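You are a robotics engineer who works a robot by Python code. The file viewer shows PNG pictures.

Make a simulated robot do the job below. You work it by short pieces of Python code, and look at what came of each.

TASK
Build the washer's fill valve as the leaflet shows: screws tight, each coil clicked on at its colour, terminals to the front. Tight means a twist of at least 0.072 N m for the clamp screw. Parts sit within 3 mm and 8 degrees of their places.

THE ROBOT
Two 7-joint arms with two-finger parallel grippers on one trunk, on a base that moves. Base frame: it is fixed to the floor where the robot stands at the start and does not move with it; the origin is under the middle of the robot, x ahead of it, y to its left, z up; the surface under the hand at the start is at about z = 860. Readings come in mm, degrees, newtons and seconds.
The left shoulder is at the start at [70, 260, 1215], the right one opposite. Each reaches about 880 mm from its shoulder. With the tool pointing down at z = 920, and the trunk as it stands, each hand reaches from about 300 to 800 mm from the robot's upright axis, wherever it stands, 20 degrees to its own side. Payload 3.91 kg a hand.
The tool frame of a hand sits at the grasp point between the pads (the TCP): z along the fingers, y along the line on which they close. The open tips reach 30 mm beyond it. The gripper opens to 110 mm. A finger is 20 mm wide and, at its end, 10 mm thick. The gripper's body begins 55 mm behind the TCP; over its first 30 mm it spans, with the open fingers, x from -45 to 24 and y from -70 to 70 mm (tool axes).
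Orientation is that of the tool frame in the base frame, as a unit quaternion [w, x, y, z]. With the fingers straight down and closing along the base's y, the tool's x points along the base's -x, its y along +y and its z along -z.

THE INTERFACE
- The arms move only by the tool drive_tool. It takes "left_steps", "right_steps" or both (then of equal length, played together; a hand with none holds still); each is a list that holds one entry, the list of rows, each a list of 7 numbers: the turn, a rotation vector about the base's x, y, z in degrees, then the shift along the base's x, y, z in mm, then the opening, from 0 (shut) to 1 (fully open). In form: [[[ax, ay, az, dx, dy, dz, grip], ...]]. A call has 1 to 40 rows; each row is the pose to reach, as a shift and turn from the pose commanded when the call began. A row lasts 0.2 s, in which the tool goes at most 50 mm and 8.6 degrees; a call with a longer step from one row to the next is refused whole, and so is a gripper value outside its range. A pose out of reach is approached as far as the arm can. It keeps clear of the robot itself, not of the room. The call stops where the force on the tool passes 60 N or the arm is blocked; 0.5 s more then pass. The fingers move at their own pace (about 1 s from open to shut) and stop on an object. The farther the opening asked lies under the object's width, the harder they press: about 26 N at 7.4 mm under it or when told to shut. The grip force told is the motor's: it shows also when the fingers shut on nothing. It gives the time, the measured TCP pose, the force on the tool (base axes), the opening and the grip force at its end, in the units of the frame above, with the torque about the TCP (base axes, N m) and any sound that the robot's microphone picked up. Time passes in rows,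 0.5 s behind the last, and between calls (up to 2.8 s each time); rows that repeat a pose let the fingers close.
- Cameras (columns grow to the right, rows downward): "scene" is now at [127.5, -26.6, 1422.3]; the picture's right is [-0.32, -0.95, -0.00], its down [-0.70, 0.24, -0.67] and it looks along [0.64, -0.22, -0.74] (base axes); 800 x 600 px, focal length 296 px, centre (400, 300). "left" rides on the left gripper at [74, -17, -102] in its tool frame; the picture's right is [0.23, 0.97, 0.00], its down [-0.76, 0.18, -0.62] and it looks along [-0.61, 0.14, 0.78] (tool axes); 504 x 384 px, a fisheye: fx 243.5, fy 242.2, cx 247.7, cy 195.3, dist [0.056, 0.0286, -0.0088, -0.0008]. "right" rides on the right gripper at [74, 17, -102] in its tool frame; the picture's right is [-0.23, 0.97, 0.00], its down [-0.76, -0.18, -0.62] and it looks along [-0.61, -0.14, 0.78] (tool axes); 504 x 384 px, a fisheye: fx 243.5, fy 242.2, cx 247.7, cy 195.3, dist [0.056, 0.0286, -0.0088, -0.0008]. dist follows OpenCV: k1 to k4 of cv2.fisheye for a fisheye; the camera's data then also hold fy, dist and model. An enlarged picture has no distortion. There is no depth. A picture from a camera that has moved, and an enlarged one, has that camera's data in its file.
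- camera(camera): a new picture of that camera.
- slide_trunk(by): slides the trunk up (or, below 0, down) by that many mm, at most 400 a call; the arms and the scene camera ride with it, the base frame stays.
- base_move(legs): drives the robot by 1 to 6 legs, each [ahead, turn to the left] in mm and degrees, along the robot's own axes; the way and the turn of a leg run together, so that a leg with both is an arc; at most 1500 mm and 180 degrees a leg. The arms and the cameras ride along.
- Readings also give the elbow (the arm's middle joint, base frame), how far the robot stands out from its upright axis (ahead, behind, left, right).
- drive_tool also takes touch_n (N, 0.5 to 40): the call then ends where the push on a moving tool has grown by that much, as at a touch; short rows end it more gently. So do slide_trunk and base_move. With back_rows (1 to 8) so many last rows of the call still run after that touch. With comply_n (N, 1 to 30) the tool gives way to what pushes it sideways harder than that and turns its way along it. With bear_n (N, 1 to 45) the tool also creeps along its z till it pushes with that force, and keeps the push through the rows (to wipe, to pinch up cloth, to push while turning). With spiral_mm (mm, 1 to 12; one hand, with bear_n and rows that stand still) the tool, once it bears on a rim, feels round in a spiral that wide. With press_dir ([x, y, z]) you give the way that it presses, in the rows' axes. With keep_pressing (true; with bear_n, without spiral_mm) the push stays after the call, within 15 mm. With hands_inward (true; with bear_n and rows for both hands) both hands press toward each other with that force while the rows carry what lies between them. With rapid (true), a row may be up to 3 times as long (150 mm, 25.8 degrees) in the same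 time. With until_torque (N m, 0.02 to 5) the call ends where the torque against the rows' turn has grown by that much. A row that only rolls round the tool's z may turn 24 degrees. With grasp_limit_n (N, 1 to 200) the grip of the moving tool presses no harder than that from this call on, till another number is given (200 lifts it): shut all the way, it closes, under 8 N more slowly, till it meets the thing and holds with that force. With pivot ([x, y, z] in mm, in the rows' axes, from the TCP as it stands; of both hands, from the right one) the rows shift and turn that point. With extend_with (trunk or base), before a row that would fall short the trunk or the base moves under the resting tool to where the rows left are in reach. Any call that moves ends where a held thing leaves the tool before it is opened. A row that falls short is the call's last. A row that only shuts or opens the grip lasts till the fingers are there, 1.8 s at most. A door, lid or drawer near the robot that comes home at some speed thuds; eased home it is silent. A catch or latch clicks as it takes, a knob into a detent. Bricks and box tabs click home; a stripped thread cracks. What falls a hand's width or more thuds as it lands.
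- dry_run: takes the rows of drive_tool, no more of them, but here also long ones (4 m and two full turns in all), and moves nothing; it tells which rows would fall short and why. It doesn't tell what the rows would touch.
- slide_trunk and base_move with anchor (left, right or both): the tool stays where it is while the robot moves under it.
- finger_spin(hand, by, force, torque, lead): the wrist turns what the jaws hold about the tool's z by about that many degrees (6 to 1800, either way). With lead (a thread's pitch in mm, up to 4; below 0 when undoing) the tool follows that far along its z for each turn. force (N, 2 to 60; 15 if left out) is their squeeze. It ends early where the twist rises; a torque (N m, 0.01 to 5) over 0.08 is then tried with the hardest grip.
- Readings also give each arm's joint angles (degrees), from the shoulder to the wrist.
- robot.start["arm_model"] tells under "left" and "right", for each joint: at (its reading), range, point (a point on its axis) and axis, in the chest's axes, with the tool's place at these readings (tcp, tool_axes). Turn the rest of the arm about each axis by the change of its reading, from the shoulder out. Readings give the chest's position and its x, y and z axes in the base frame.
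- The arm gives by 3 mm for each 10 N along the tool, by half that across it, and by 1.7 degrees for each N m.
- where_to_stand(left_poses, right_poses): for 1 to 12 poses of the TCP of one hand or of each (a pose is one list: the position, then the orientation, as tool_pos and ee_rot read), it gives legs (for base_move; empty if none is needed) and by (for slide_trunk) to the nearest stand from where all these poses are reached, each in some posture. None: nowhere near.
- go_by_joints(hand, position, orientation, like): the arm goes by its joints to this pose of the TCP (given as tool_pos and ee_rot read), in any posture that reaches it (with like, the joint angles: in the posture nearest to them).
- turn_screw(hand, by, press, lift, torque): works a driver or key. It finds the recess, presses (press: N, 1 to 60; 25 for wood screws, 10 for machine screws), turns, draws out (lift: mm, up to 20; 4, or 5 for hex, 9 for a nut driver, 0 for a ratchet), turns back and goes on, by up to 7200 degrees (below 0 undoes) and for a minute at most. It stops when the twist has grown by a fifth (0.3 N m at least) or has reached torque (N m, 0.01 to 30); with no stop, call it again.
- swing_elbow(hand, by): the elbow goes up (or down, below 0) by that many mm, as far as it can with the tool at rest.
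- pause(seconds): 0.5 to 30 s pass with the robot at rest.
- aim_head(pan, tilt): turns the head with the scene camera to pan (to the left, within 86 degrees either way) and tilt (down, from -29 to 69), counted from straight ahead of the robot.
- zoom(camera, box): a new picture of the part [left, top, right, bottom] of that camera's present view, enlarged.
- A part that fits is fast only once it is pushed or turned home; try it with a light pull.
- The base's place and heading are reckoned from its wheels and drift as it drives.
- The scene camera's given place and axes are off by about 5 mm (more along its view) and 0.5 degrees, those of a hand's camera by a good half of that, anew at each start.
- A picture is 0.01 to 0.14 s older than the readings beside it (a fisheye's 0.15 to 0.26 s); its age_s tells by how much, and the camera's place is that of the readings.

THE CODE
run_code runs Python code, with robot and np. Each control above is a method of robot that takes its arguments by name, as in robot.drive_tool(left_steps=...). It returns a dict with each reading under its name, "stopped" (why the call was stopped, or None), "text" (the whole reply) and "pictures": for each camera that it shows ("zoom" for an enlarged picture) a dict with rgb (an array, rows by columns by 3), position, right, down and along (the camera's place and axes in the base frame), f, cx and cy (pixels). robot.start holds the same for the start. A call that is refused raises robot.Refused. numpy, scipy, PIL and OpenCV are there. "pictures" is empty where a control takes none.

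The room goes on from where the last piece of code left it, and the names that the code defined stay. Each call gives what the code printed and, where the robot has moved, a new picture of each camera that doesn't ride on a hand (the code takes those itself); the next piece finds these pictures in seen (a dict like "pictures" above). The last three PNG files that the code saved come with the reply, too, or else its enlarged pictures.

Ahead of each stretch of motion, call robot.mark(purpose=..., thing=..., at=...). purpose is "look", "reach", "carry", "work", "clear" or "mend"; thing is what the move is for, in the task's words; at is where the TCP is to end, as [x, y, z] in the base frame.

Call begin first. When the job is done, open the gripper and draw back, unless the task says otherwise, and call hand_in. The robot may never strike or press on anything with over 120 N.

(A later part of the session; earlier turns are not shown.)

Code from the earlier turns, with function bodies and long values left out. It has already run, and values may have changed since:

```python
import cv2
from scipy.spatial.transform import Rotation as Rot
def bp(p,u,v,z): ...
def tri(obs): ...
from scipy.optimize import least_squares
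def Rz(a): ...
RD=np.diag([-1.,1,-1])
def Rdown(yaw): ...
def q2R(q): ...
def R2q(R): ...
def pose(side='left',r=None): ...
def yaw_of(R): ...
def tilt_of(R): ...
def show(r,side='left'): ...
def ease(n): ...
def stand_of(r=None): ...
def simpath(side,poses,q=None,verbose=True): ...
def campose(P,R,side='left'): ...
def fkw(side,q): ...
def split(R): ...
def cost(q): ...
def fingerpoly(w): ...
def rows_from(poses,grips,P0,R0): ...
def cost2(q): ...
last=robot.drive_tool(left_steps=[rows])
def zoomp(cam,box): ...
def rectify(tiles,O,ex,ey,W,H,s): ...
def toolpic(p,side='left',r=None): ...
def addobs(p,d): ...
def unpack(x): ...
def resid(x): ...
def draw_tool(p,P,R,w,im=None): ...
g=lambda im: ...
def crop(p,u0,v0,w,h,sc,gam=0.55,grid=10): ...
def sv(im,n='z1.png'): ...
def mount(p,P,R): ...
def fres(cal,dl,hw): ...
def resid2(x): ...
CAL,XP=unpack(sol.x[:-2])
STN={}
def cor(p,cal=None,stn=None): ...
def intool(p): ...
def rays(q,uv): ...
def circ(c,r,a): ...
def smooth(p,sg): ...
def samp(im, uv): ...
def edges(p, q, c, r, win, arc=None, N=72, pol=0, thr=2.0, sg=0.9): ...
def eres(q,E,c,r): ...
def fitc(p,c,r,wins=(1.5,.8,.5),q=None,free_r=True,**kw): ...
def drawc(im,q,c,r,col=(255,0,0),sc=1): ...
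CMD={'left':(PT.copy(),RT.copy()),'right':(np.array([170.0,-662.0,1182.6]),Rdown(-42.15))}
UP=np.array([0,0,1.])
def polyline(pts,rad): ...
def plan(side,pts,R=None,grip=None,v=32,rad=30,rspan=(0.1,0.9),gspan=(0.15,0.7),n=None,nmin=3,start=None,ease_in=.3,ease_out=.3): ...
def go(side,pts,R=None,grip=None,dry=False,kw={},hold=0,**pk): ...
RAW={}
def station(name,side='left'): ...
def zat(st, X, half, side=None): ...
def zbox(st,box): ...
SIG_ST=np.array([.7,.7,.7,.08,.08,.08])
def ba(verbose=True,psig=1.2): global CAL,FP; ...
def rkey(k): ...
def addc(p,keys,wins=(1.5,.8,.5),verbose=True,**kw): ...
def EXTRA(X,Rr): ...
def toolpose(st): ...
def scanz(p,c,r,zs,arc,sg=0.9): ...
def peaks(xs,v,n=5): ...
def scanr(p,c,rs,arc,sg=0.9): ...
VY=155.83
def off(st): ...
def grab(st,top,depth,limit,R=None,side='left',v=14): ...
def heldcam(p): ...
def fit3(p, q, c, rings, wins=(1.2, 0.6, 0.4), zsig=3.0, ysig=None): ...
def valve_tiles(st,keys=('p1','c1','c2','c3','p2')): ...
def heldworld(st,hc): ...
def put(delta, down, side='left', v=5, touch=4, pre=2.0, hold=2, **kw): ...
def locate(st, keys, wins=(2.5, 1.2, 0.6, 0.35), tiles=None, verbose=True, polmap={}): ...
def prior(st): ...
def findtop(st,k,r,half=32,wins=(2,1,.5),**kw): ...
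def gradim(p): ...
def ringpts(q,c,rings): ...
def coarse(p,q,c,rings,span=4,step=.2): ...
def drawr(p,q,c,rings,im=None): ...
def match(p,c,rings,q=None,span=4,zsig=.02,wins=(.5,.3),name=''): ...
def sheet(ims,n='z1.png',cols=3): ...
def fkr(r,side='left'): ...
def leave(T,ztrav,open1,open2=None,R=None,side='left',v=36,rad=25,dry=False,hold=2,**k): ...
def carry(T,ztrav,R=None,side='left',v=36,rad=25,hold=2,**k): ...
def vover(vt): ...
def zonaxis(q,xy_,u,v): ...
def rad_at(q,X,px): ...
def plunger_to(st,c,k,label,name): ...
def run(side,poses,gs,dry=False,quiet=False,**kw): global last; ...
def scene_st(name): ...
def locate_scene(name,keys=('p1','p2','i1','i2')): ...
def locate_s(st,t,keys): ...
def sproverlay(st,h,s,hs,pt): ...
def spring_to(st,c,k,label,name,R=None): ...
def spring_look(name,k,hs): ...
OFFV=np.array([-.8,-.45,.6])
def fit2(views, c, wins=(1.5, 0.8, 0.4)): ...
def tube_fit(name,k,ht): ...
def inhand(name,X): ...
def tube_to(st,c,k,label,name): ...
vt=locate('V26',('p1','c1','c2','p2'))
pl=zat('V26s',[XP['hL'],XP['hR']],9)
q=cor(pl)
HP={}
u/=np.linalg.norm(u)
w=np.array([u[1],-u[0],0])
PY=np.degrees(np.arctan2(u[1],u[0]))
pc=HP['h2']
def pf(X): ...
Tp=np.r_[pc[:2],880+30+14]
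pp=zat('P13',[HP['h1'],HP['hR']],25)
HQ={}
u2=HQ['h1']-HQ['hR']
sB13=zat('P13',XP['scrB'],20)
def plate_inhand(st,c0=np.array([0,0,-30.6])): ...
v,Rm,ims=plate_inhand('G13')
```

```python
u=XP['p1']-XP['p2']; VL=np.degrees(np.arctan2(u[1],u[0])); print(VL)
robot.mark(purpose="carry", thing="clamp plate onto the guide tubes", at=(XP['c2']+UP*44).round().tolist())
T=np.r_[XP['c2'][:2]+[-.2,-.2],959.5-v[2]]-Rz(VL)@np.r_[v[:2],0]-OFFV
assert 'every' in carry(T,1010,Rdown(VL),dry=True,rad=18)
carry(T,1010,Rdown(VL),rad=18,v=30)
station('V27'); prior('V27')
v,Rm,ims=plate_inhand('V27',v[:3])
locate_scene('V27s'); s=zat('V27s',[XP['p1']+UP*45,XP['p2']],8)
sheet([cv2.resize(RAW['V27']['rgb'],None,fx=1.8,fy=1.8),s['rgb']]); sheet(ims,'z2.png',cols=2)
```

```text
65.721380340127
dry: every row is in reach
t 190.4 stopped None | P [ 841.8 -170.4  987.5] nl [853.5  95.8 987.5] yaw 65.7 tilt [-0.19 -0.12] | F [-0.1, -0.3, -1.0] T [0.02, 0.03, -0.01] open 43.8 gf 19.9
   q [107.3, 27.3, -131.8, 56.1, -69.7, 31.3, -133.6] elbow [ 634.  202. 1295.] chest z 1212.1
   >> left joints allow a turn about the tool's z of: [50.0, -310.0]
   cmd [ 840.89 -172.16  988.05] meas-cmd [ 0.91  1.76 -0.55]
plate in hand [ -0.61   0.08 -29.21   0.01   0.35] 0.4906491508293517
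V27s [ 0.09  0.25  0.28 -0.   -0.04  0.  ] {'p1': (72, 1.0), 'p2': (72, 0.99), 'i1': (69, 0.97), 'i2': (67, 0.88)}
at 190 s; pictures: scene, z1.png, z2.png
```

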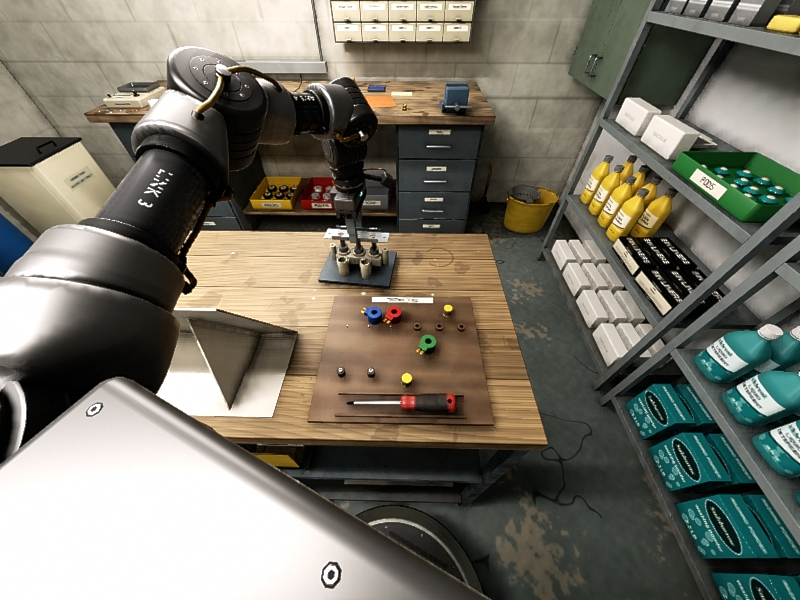

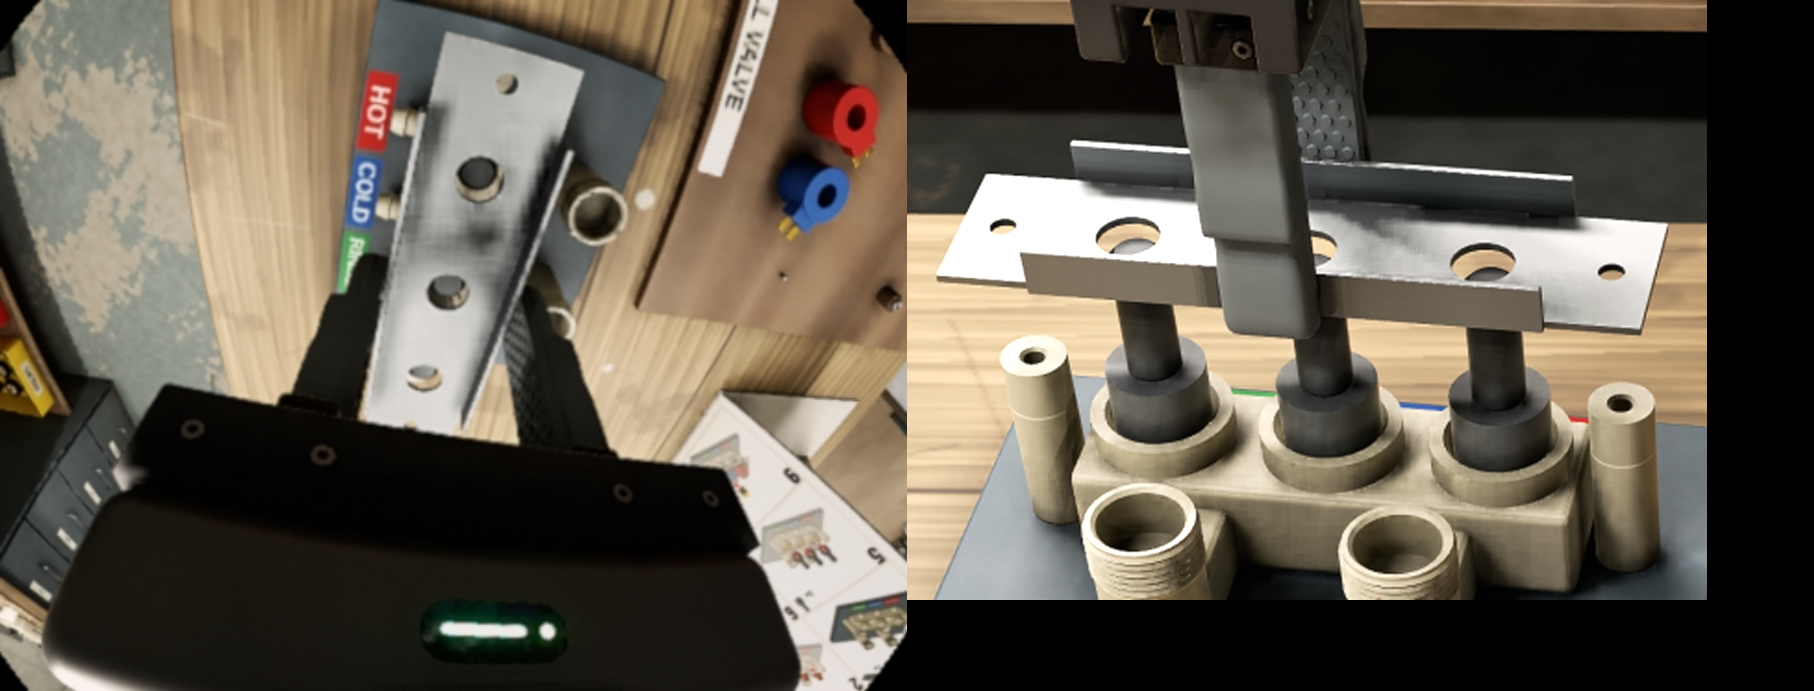

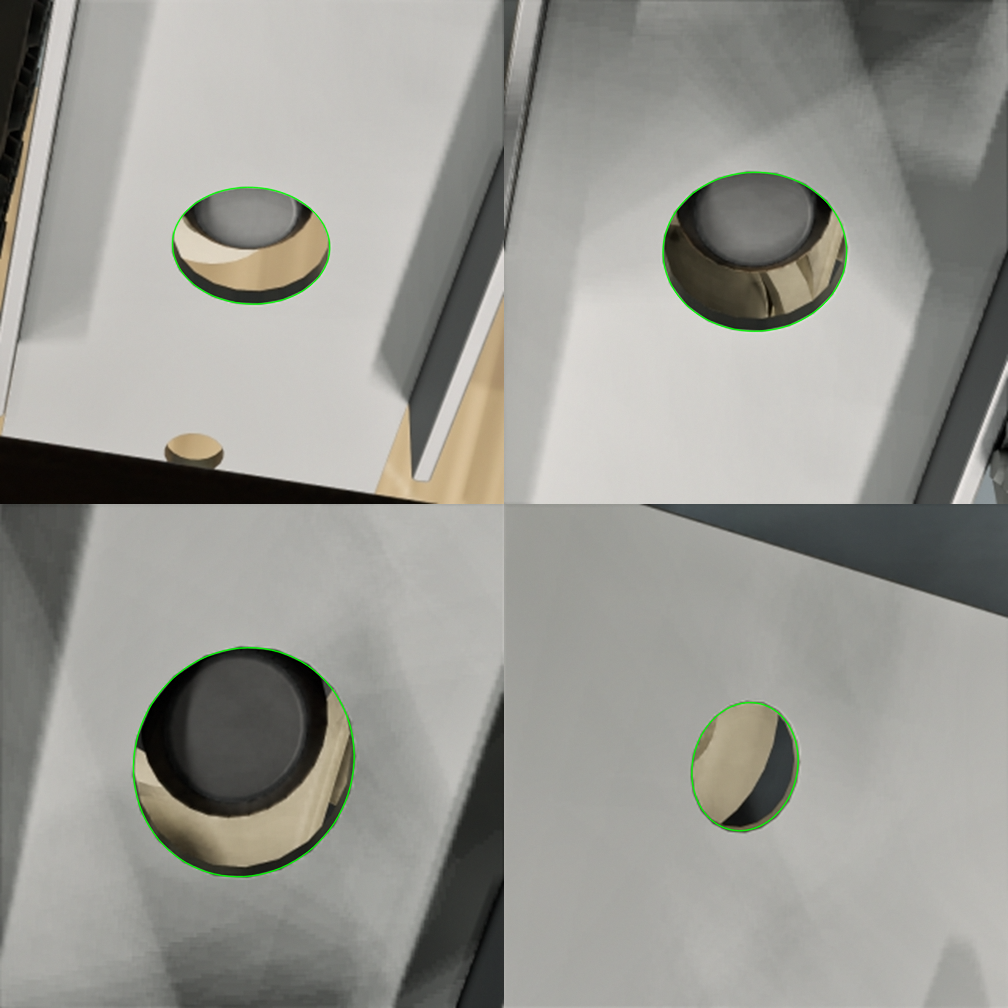

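```python
st='V27'
ti=zat(st,XP['i2'],28); tt={k:zat(st,np.r_[XP[k][:2],953],20) for k in ('c1','c2','c3')}
TT={k:np.r_[XP[k][:2]+d,951.5] for k,d in (('c1',[-.2,-.15]),('c2',[-.2,-.3]),('c3',[-.5,-.35]))}
x=STN[st].copy()
for w in (2,1.2,.6,.4):
    L=[(ti,edges(ti,cor(ti),XP['i2'],12.8,w,pol=-1),XP['i2'],12.8)]+[(tt[k],edges(tt[k],cor(tt[k]),TT[k],6.63,w,arc=(180,50),pol=1,N=120),TT[k],6.63) for k in tt]
    f=lambda x:np.r_[np.concatenate([eres(cor(p,stn={st:x}),E,c,r_) for p,E,c,r_ in L if len(E)]),x/SIG_ST*.6]
    s_=least_squares(f,STN[st],loss='cauchy',f_scale=max(.7,2*w)); STN[st]=s_.x
print(STN[st],off(st),yaw_of(toolpose(st)[1]),[(len(E),np.median(abs(eres(cor(p),E,c,r_))).round(2)) for p,E,c,r_ in L])
ims=[drawc(p['rgb'].copy(),cor(p),c,r_,(0,255,0)) for p,E,c,r_ in L]
im=s['rgb'].copy()
for k,xx in (('c1',42),('c2',0),('c3',-42),('p1',72),('p2',-72)):
    X=heldworld(st,v[:3]+Rm@np.array([xx,0,0])); ref=TT.get(k,XP[k]); print(k,X-ref)
    r_=7.45 if k[0]=='c' else 3.05
    if k!='c2':
        f=fitc(s,X,r_,wins=(1.2,.6),free_r=False,arc=(180,90)); print('    scene',f['c']-ref)
    drawc(im,cor(s),X,r_,(0,255,0))
sheet(ims,cols=2); sv(cv2.resize(im,None,fx=2,fy=2)[200:800],'z2.png')
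```

```text
[ 2.44 -3.15  1.28 -0.37 -0.28 -0.46] [-1.39  0.76 -1.54] 65.69126917652827 [(72, np.float64(0.99)), (33, np.float64(0.15)), (22, np.float64(1.55)), (33, np.float64(0.19))]
c1 [-0.41  1.21  5.73]
    scene [-1.45  0.88  5.73]
c2 [-0.42  1.38  5.8 ]
c3 [-0.14  1.44  5.87]
    scene [-0.8   1.27  5.87]
p1 [-0.62  1.03 36.88]
    scene [-1.71  0.64 36.88]
p2 [-0.65  1.09 37.08]
    scene [-1.12  0.95 37.08]
at 190 s; pictures: z1.png, z2.png
```

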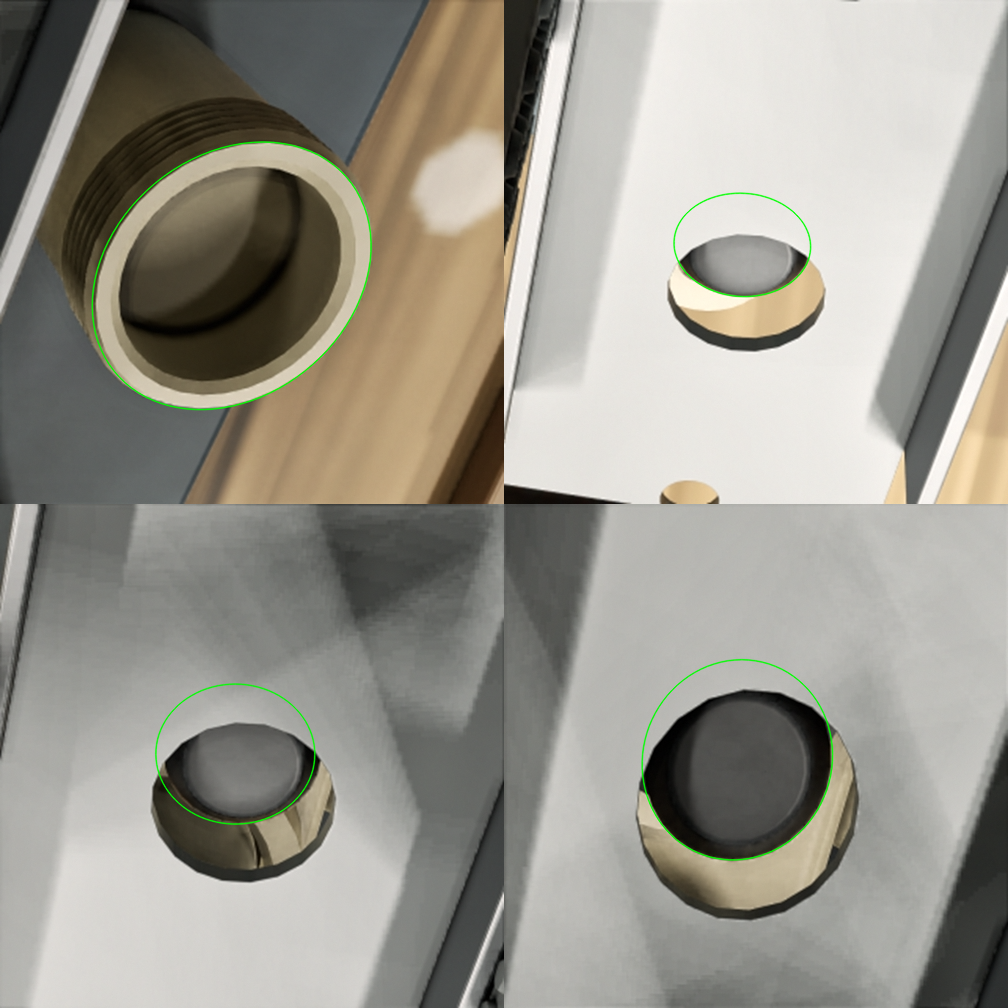

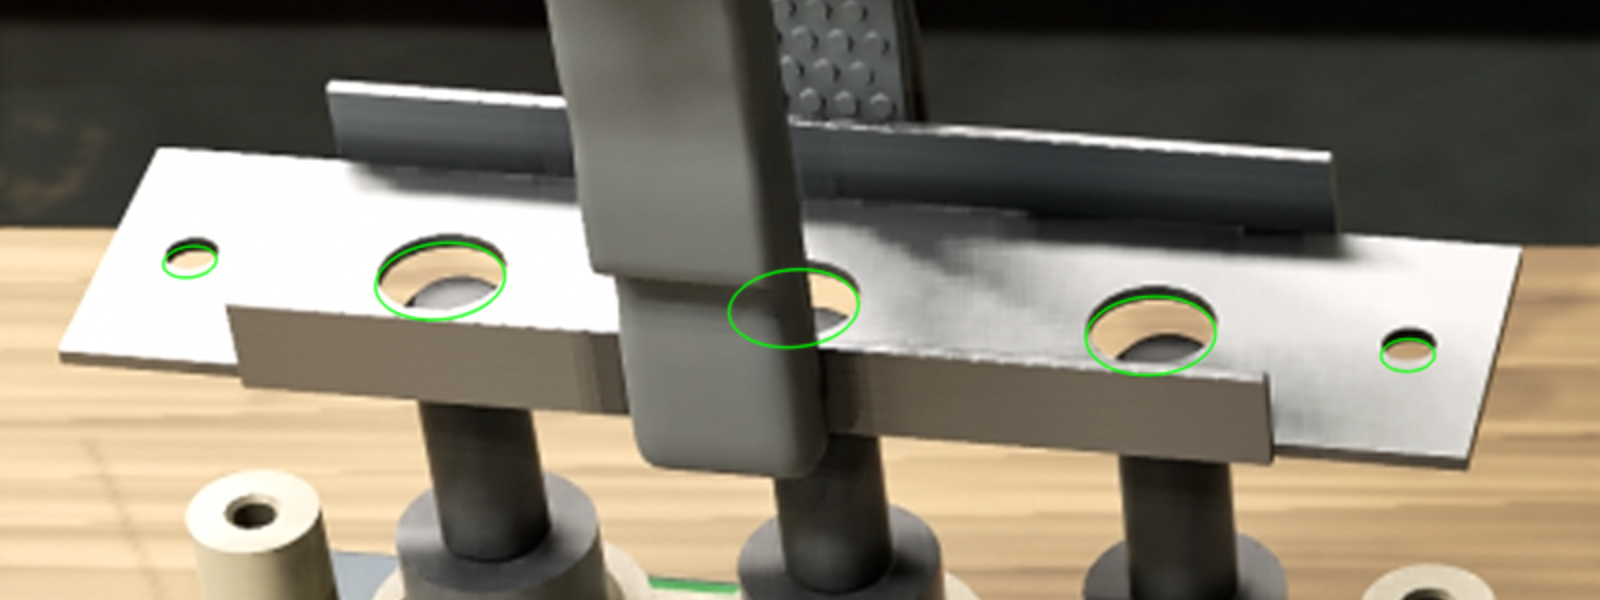

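```python
prior(st)
def hw_(x,X):
    s0=STN[st]; STN[st]=x; o=heldworld(st,X); STN[st]=s0; return o
PH=[(v[:3]+Rm@np.array([xx,0,0]),r_,arc) for xx,r_,arc in ((72,3.05,None),(-72,3.05,None),(42,7.45,(180,100)),(-42,7.45,(180,100)))]
for w in (1.5,1.0,.6,.4):
    L=[(tt[k],edges(tt[k],cor(tt[k]),TT[k],6.63,w,arc=(180,50),pol=1,N=120),TT[k],6.63) for k in tt]
    M=[(edges(s,cor(s),heldworld(st,X),r_,w*1.3,arc=arc,pol=1),X,r_) for X,r_,arc in PH]
    f=lambda x:np.r_[np.concatenate([eres(cor(p,stn={st:x}),E,c,r_) for p,E,c,r_ in L if len(E)]+[eres(cor(s),E,hw_(x,X),r_) for E,X,r_ in M if len(E)]),x/SIG_ST*1.0]
    s_=least_squares(f,STN[st],loss='cauchy',f_scale=max(1,2*w)); STN[st]=s_.x
print(STN[st],off(st),yaw_of(toolpose(st)[1]),[(len(E),np.median(abs(eres(cor(p),E,c,r_))).round(2)) for p,E,c,r_ in L],[(len(E),np.median(abs(eres(cor(s),E,heldworld(st,X),r_))).round(2)) for E,X,r_ in M])
ims=[drawc(p['rgb'].copy(),cor(p),c,r_,(0,255,0)) for p,E,c,r_ in L]
im=s['rgb'].copy()
for k,xx in (('c1',42),('c2',0),('c3',-42),('p1',72),('p2',-72)):
    X=heldworld(st,v[:3]+Rm@np.array([xx,0,0])); ref=TT.get(k,XP[k]); print(k,X-ref); drawc(im,cor(s),X,7.45 if k[0]=='c' else 3.05,(0,255,0))
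sheet(ims); sv(cv2.resize(im,None,fx=2,fy=2)[200:800],'z2.png')
```

```text
[ 1.62 -2.03  0.44 -0.07 -0.22  0.  ] [-0.75  0.46 -0.6 ] 65.3643135286158 [(21, np.float64(1.88)), (33, np.float64(0.75)), (33, np.float64(1.11))] [(72, np.float64(0.36)), (72, np.float64(0.15)), (40, np.float64(0.23)), (39, np.float64(0.13))]
c1 [0.24 0.7  6.41]
c2 [0.02 0.97 6.75]
c3 [0.08 1.13 7.09]
p1 [ 0.19  0.45 37.37]
p2 [-0.59  0.85 38.49]
at 190 s; pictures: z1.png, z2.png
```

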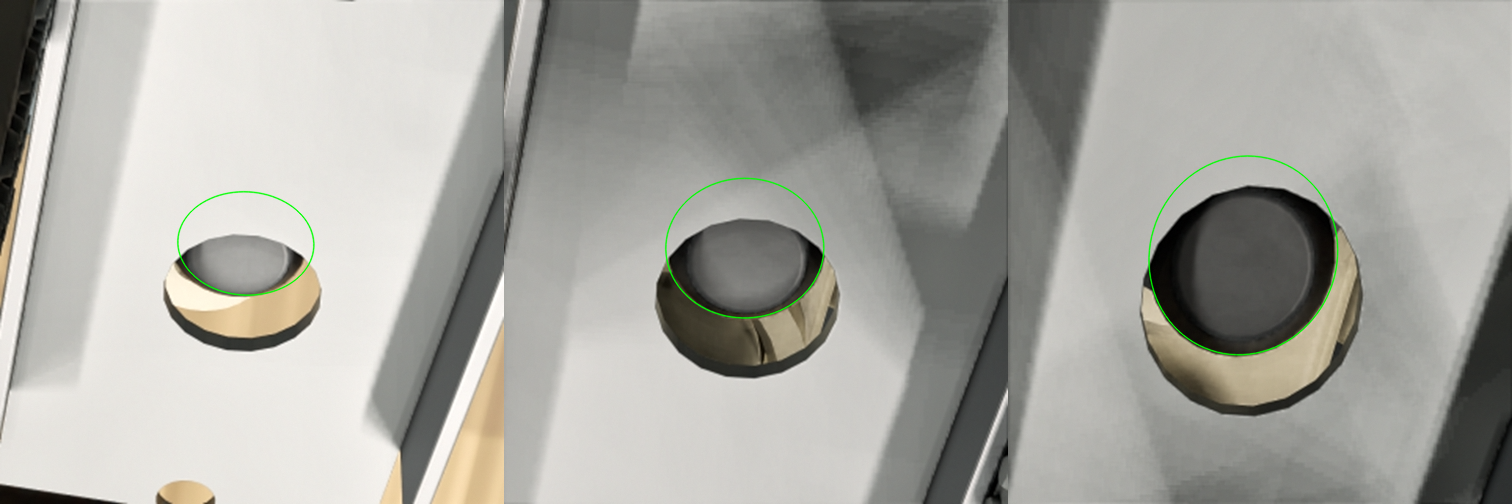

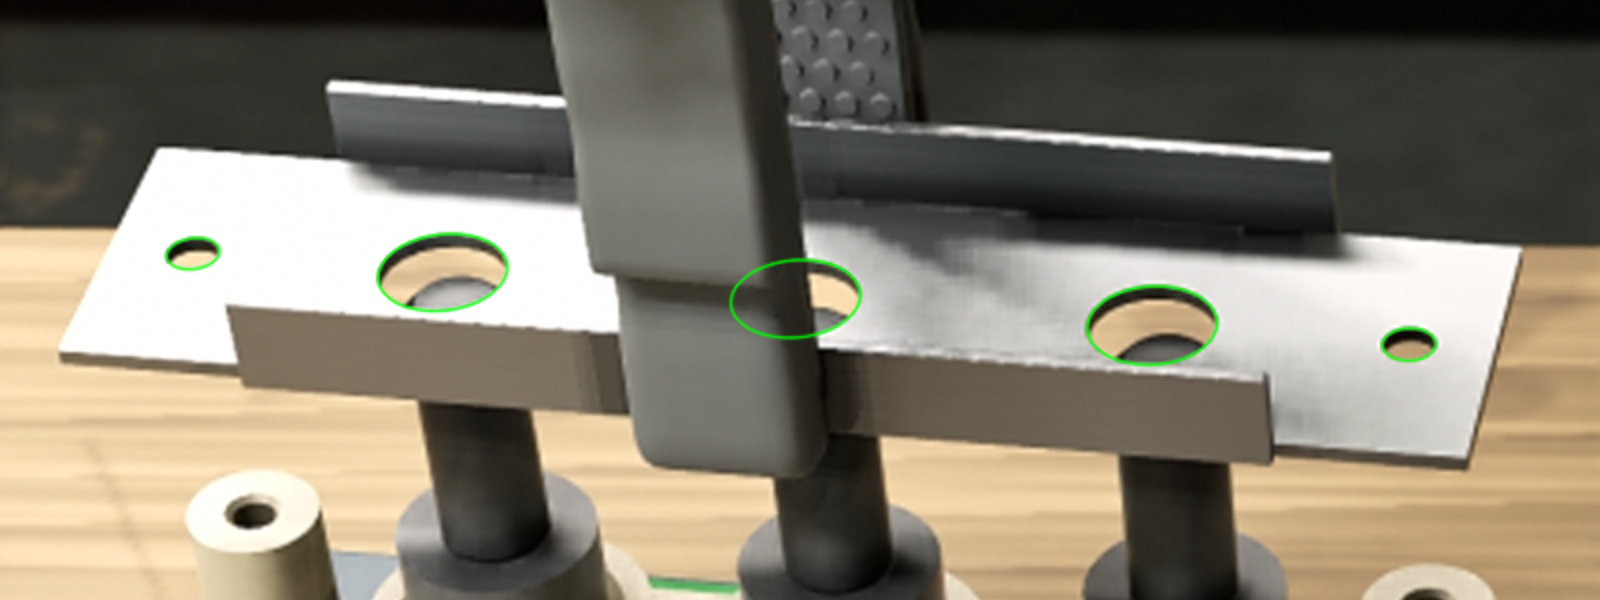

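```python
put([.1,-.65],36.3,v=3.6,pre=2.5,touch=6)
station('V28'); prior('V28'); locate_scene('V28s',keys=('i1','i2')); s=zat('V28s',[XP['p1']+UP*30,XP['p2']-UP*10],8)
im=s['rgb'].copy()
for k in ('p1','p2'):
    f=fitc(s,XP[k]+UP*1.9,3.05,wins=(1.5,.8,.5),free_r=False,pol=1); print(k,f['c']-XP[k],f['n'],f['rms'])
t=zat('V28',XP['p2']+UP*2,22)
sheet([cv2.resize(t['rgb'],(600,600)),im])
```

```text
t 194.6 stopped None | P [ 840.5 -172.7  952.4] nl [853.   93.2 952.4] yaw 65.7 tilt [-0.03 -0.16] | F [-0.3, -0.2, -1.2] T [0.02, 0.04, -0.01] open 43.8 gf 20.5
   q [103.6, 27.6, -131.2, 55.8, -66.7, 29.2, -132.4] elbow [ 638.  204. 1275.] chest z 1212.1
   >> left joints allow a turn about the tool's z of: [50.0, -310.0]
   cmd [ 840.99 -172.81  951.75] meas-cmd [-0.49  0.11  0.65]
V28s [-0.35  0.65 -0.12  0.03  0.   -0.04] {'i1': (70, 0.96), 'i2': (70, 0.96)}
p1 [ 0.29 -0.7   1.9 ] 72 0.20248574376322626
p2 [ 1.09 -0.84  1.9 ] 72 0.1043692861591571
at 195 s; pictures: scene, z1.png
```

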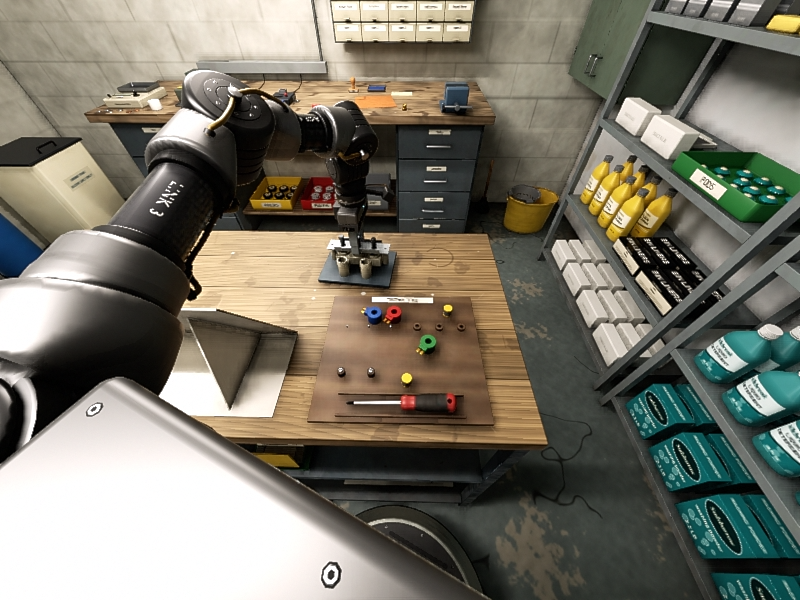

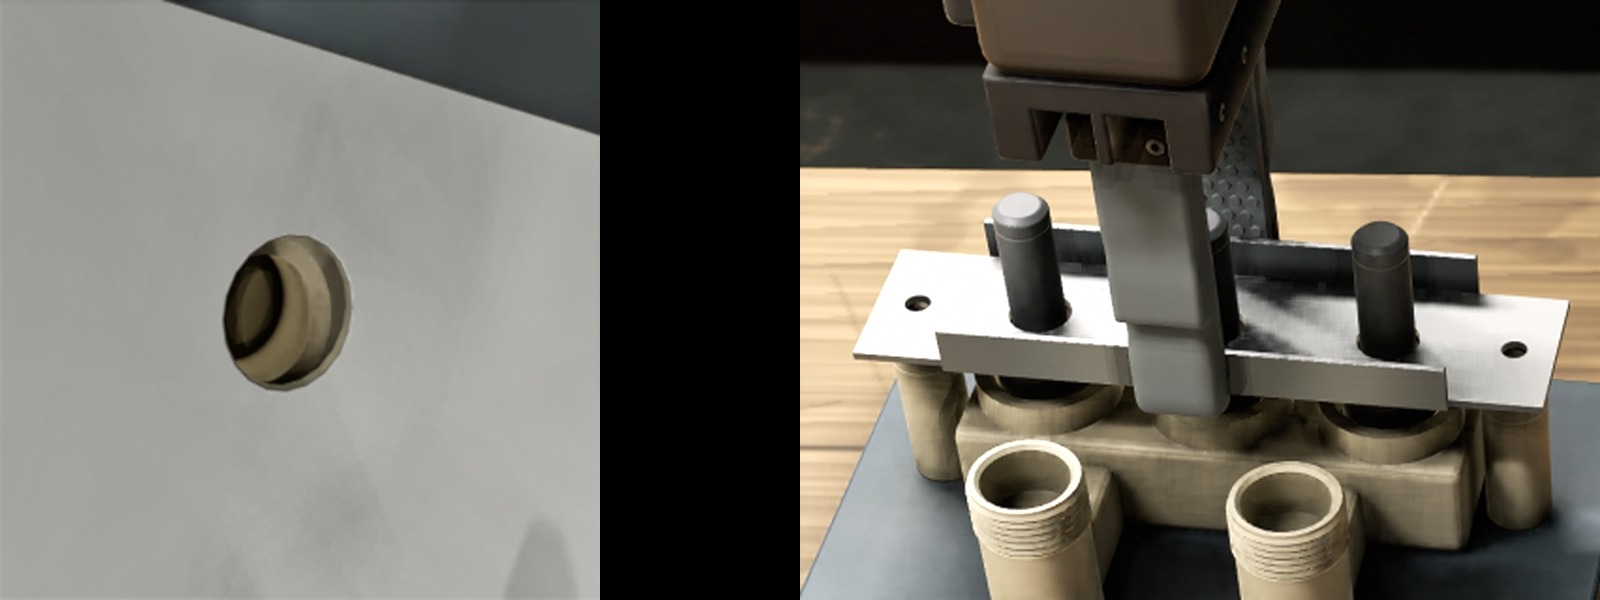

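```python
tp=zat('V25',XP['p2'],20) if False else vt['p2']   # stored view of the bare post (station V26)
rs=np.arange(1,5,.03)
print('post hole r',[peaks(rs,scanr(tp,XP['p2']-UP*.8,rs,(s_,15)),3) for s_ in (90,-90)])
for dz in (.6,.8,1.0,1.2):
    f=fitc(tp,XP['p2']-UP*dz,2.3,wins=(.4,.25),arc=(180,100)); print(dz,f['c']-XP['p2'],round(f['r'],2),f['n'],f['rms'])
st='V28'; v,Rm,_=plate_inhand(st,v[:3])
ti=zat(st,XP['i2'],30); t=zat(st,XP['p2']+UP*2,18)
sv(np.hstack([crop(tp,150,150,200,200,4,gam=.8,grid=25),crop(t,120,120,266,266,3,gam=.7,grid=25)[:800] if False else cv2.resize(crop(t,120,120,266,266,3,gam=.7,grid=25),(800,800))]))
```

```text
post hole r [[(1.27, -22.1), (2.68, 110.1), (3.49, 157.5)], [(1.72, 15.4), (2.68, 191.3), (3.46, 35.4)]]
0.6 [ 0.13  0.01 -0.6 ] 2.67 40 0.11270814117005568
0.8 [ 0.01 -0.01 -0.8 ] 2.68 40 0.11314971686107339
Traceback (most recent call last):
  File "code89", line 5, in <module>
    f=fitc(tp,XP['p2']-UP*dz,2.3,wins=(.4,.25),arc=(180,100)); print(dz,f['c']-XP['p2'],round(f['r'],2),f['n'],f['rms'])
                                                                        ~^^^^^
TypeError: 'NoneType' object is not subscriptable
at 195 s; pictures: none, as the robot has not moved
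```

```python
st='V28'; v,Rm,_=plate_inhand(st,v[:3])
t=zat(st,XP['p2']+UP*2,18); q=cor(t)
hole=heldworld(st,v[:3]+Rm@np.array([-72,0,0]))
im=crop(t,0,0,504,504,2,gam=.7,grid=50)
for gap in (0,1,2):
    z=hole[2]-1.9-gap-.8
    c0=coarse(t,q,np.r_[hole[:2],z],[(0,2.68,dict(arc=(180,60)))],span=1.2,step=.05)
    print(gap,'post - plate hole',c0-hole)
drawc(im,q,c0,2.68,(0,255,0),2); drawc(im,q,hole,3.07,(255,0,0),2); drawc(im,q,hole-UP*1.9,3.07,(0,0,255),2)
sv(im); print(hole-XP['p2'],off(st))
```

```text
plate in hand [ -0.65   0.06 -29.04  -0.     0.42] 0.7722805794457059
0 post - plate hole [-0.7   0.75 -2.7 ]
1 post - plate hole [-0.85  0.85 -3.7 ]
2 post - plate hole [-1.    0.95 -4.7 ]
[ 0.31 -0.33  3.14] [-0.21  0.11  0.05]
at 195 s; pictures: z1.png
```

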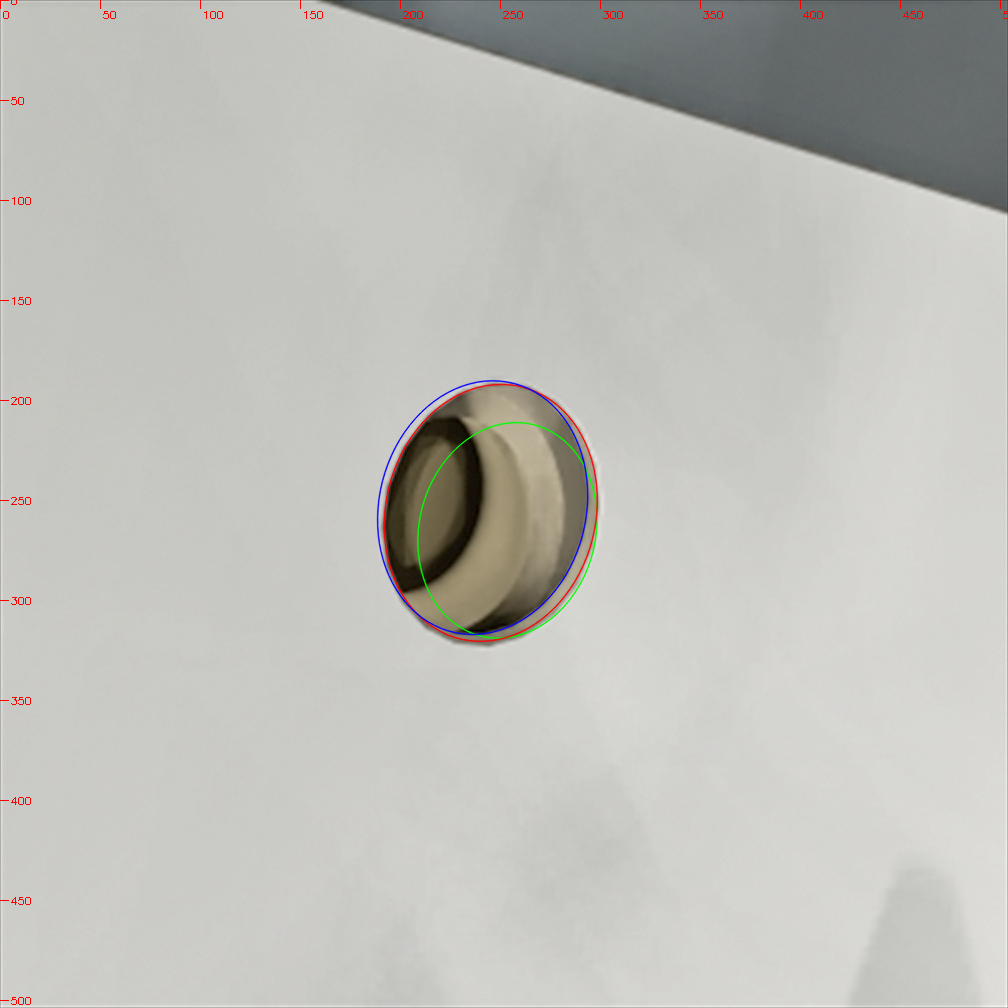

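```python
for gap in (0,.7,1.4):
    z=hole[2]-1.9-gap-.8
    c1_,info=fit3(t,q,bp(q,217.5,263,z),[(0,2.68,dict(arc=(180,75),pol=1,thr=1)),(.8,3.48,dict(arc=(180,40),pol=-1,thr=1))],wins=(.25,.2),zsig=.01)
    print(gap,c1_-hole,info,'n,l',(c1_-hole)@Rz(VL-90)[:,0],(c1_-hole)@Rz(VL-90)[:,1])
im=crop(t,0,0,504,504,2,gam=.7,grid=50); drawc(im,q,c1_,2.68,(0,255,0),2); drawc(im,q,c1_+UP*.8,3.48,(0,255,0),2); sv(im[300:750,300:750])
# both plate ends from the scene view, with height from the hand camera's view of the inlet
tl_=locate(st,('i2',),wins=(1.5,.8,.5)); print(heldworld(st,v[:3]+Rm@np.array([-72,0,0]))-XP['p2'],heldworld(st,v[:3]+Rm@np.array([72,0,0]))-XP['p1'])
```

```text
0 [ 1.25  0.13 -2.7 ] {'n': 30, 'ok': 15, 'rms': 0.78} n,l 1.089196133162407 0.632579141356245
0.7 [ 1.17  0.22 -3.4 ] {'n': 31, 'ok': 17, 'rms': 0.78} n,l 0.9755174939559347 0.6789241806274703
1.4 [ 1.09  0.3  -4.1 ] {'n': 30, 'ok': 16, 'rms': 0.78} n,l 0.8688178570156369 0.7199255852849569
V28 stn [ 0.16 -0.03 -0.75  0.01  0.02  0.  ] {'i2': (72, 0.96)} off [-0.64 -0.13  0.13] yaw 65.63 tilt [-0.1  -0.13]
[-0.12 -0.58  3.23] [ 0.08 -0.72  1.82]
at 195 s; pictures: z1.png
```

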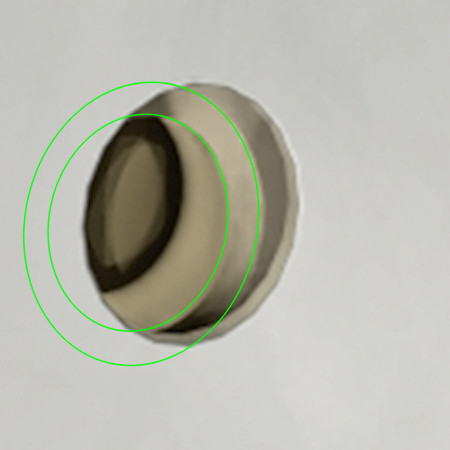

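```python
P0,R0=CMD['left']
go('left',[P0+np.array([.55,.25,0]),P0+np.array([.55,.25,-1.0])],Rz(.3)@R0,n=3,hold=2,rad=.3,rspan=(0,.6))
st='V29'; station(st); prior(st); v,Rm,_=plate_inhand(st,v[:3])
t=zat(st,XP['p2']+UP*2,18); q=cor(t); hole=heldworld(st,v[:3]+Rm@np.array([-72,0,0]))
im=crop(t,0,0,504,504,2,gam=.7,grid=50); drawc(im,q,hole-UP*2.7,2.68,(0,255,0),2)
locate_scene('V29s',keys=('i1','i2')); s=zat('V29s',XP['p1'],7)
for k in ('p1','p2'):
    s_=zat('V29s',XP[k],10); f=fitc(s_,XP[k]+UP*1.9,3.05,wins=(1.5,.8,.5),free_r=False,pol=1); print(k,f['c']-XP[k],f['n'],f['rms'])
sheet([im[200:800,200:800],s['rgb']])
```

```text
t 195.6 stopped None | P [ 840.9 -172.9  951.9] nl [853.4  93.2 951.9] yaw 66.1 tilt [ 0.06 -0.1 ] | F [0.0, -0.4, -0.6] T [0.0, -0.01, -0.01] open 43.8 gf 19.7
   q [103.5, 27.4, -131.2, 55.4, -66.8, 29.3, -132.1] elbow [ 639.  202. 1275.] chest z 1212.1
   >> left joints allow a turn about the tool's z of: [50.0, -310.0]
   cmd [ 841.54 -172.56  950.75] meas-cmd [-0.64 -0.34  1.15]
plate in hand [ -0.66   0.04 -28.97  -0.     0.44] 0.7394476632745339
V29s [-0.36  0.65 -0.12  0.03 -0.   -0.04] {'i1': (70, 0.96), 'i2': (70, 0.96)}
p1 [-0.39 -0.64  1.9 ] 72 0.18309522687978505
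p2 [ 1.26 -1.14  1.9 ] 72 0.19963963325621906
at 196 s; pictures: scene, z1.png
```

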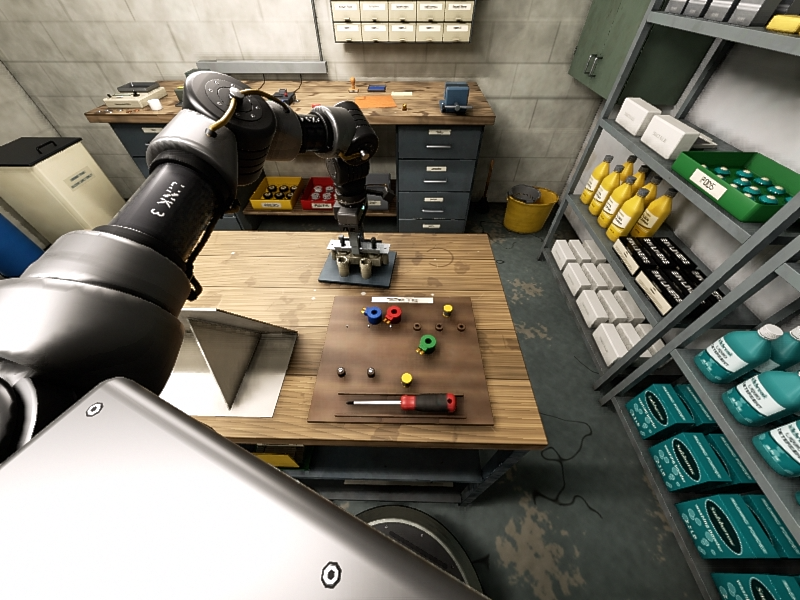

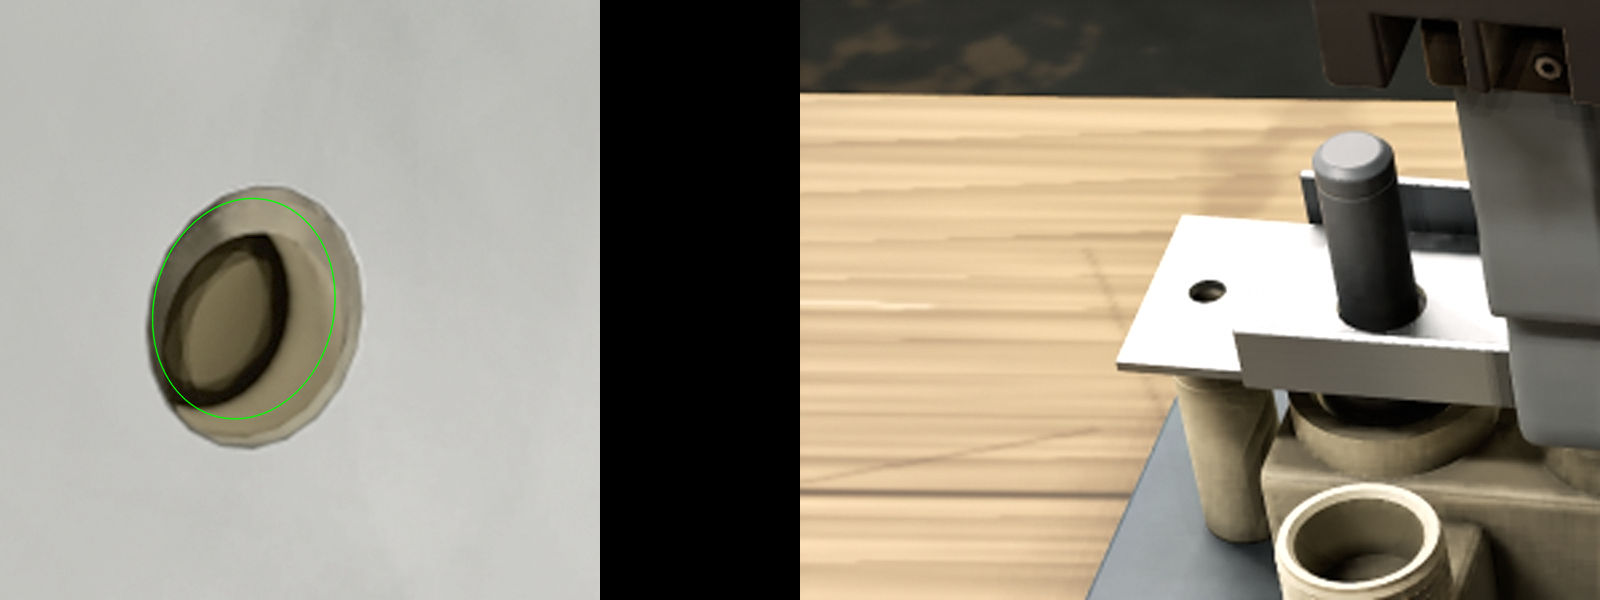

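```python
P0,R0=CMD['left']
go('left',[P0+np.array([.35,.6,-.3])],n=2,nmin=2,hold=2)
st='V30'; station(st); prior(st); v,Rm,_=plate_inhand(st,v[:3])
t=zat(st,XP['p2']+UP*2,18); q=cor(t); hole=heldworld(st,v[:3]+Rm@np.array([-72,0,0]))
im=crop(t,0,0,504,504,2,gam=.7,grid=50); drawc(im,q,hole-UP*2.7,2.68,(0,255,0),2)
locate_scene('V30s',keys=('i1','i2')); s=zat('V30s',XP['p1'],7)
for k in ('p1','p2'):
    s_=zat('V30s',XP[k],10); f=fitc(s_,XP[k]+UP*1.9,3.05,wins=(1.5,.8,.5),free_r=False,pol=1); print(k,f['c']-XP[k],f['n'],f['rms'])
sheet([im[200:800,200:800],s['rgb']])
# screw in its holder, from stored views
q=cor(sB13); X,res=tri([(q,242,259),(cor(pl),446,526)]); print('scrB top',X,res,rad_at(q,X,43))
Xh,res=tri([(q,226,234),(cor(pl),447.5,536.5)]); print('holder top',Xh,res)
print('scrA',bp(cor(pl),159,521.5,X[2]))
```

```text
t 196.5 stopped None | P [ 841.8 -171.7  950.8] nl [853.9  94.6 950.8] yaw 66.1 tilt [ 0.06 -0.1 ] | F [-0.3, 0.5, -0.5] T [0.11, -0.05, 0.01] open 43.8 gf 20.2
   q [103.5, 27.4, -131.3, 55.4, -66.8, 29.3, -132.2] elbow [ 639.  202. 1275.] chest z 1212.1
   >> left joints allow a turn about the tool's z of: [50.0, -310.0]
   cmd [ 841.89 -171.96  950.45] meas-cmd [-0.09  0.26  0.35]
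plate in hand [ -0.65   0.1  -29.21  -0.03   0.15] 0.6109447186549628
V30s [-0.29  0.65 -0.15  0.03  0.   -0.04] {'i1': (70, 0.96), 'i2': (70, 0.96)}
p1 [-0.    0.13  1.9 ] 72 0.2029714917630478
p2 [ 1.25 -0.27  1.9 ] 72 0.2377491827801843
scrB top [ 495.82 -123.36  885.35] [0.144306006294095, 0.1443060062939753] 3.6054167712195366
holder top [ 495.73 -123.36  880.93] [0.18309560609186226, 0.18309560609192785]
scrA [514.4  -66.1  885.35]
at 197 s; pictures: scene, z1.png
```

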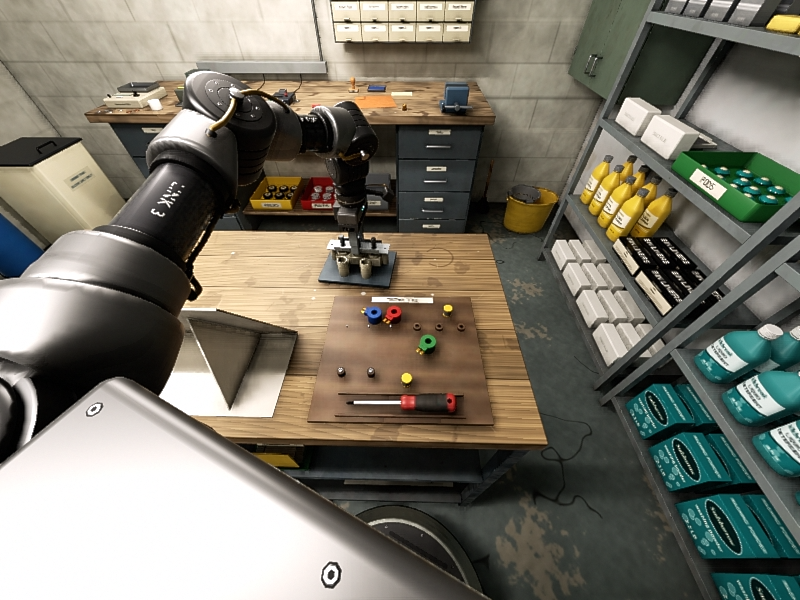

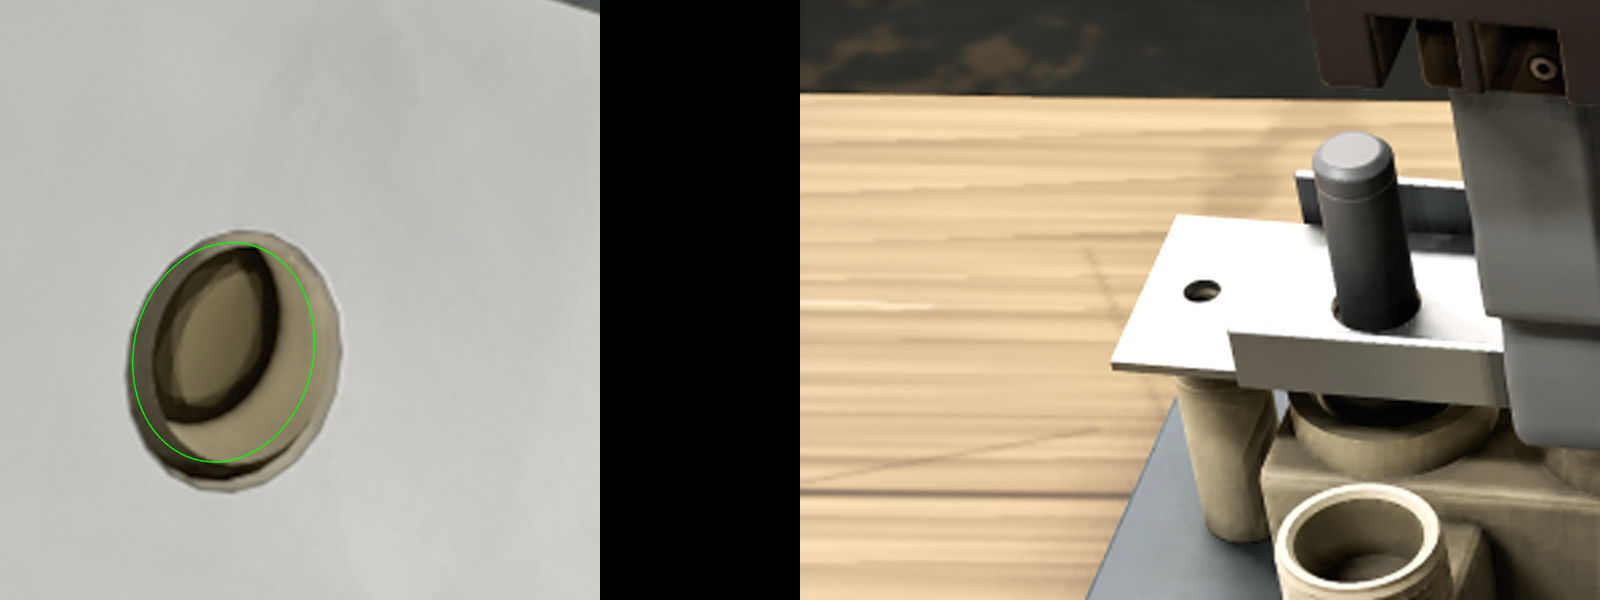

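```python
XP['scrB']=np.array([495.8,-123.36,885.35]); XP['scrA']=np.array([514.4,-66.1,885.35])
robot.mark(purpose="reach", thing="first clamp screw", at=(XP['scrB']+UP*26).round().tolist())
kw_=dict(R=Rdown(VY),rad=15,rspan=(.15,.9),gspan=(.2,.7))
assert 'every' in leave(XP['scrB']+UP*(30+9),1008,52,13.5,dry=True,**kw_)
leave(XP['scrB']+UP*(30+9),1008,52,13.5,**kw_)
station('P14'); prior('P14'); p14=zat('P14',XP['scrB']-UP*5,26)
locate_scene('P14s',keys=('i1','i2')); s=zat('P14s',[XP['p1']+UP*30,XP['p2']-UP*10],8)
for k in ('p1','p2'):
    s_=zat('P14s',XP[k],10); f=fitc(s_,XP[k]+UP*1.9,3.05,wins=(1.5,.8,.5),free_r=False,pol=1); print(k,f['c']-XP[k],f['n'],f['rms'])
sheet([crop(p14,0,0,504,504,1.7,gam=.7,grid=50),s['rgb']])
```

```text
dry: every row is in reach
t 202.1 stopped None | P [ 494.3 -123.8  924. ] nl [508.5  33.7 924. ] yaw 155.8 tilt [0.02 0.11] | F [0.4, 0.3, -0.6] T [-0.02, 0.0, 0.03] open 13.9 gf 0.0
   q [103.9, 28.5, -116.4, 138.6, -68.0, -6.0, 34.0] elbow [ 641.  203. 1280.] chest z 1211.5
   >> left joints allow a turn about the tool's z of: [200.0, -140.0]
   cmd [ 495.8  -123.36  924.35] meas-cmd [-1.5  -0.44 -0.35]
P14s [-0.16 -0.01 -0.12  0.01 -0.04 -0.01] {'i1': (11, 0.64), 'i2': (2, 0.5)}
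p1 [ 0.12 -0.28  1.9 ] 14 0.40004100152897537
Traceback (most recent call last):
  File "code94", line 9, in <module>
    s_=zat('P14s',XP[k],10); f=fitc(s_,XP[k]+UP*1.9,3.05,wins=(1.5,.8,.5),free_r=False,pol=1); print(k,f['c']-XP[k],f['n'],f['rms'])
                                                                                                       ~^^^^^
TypeError: 'NoneType' object is not subscriptable
at 202 s; pictures: scene, 504_zoom.png, 505_zoom.png, 506_zoom.png
```

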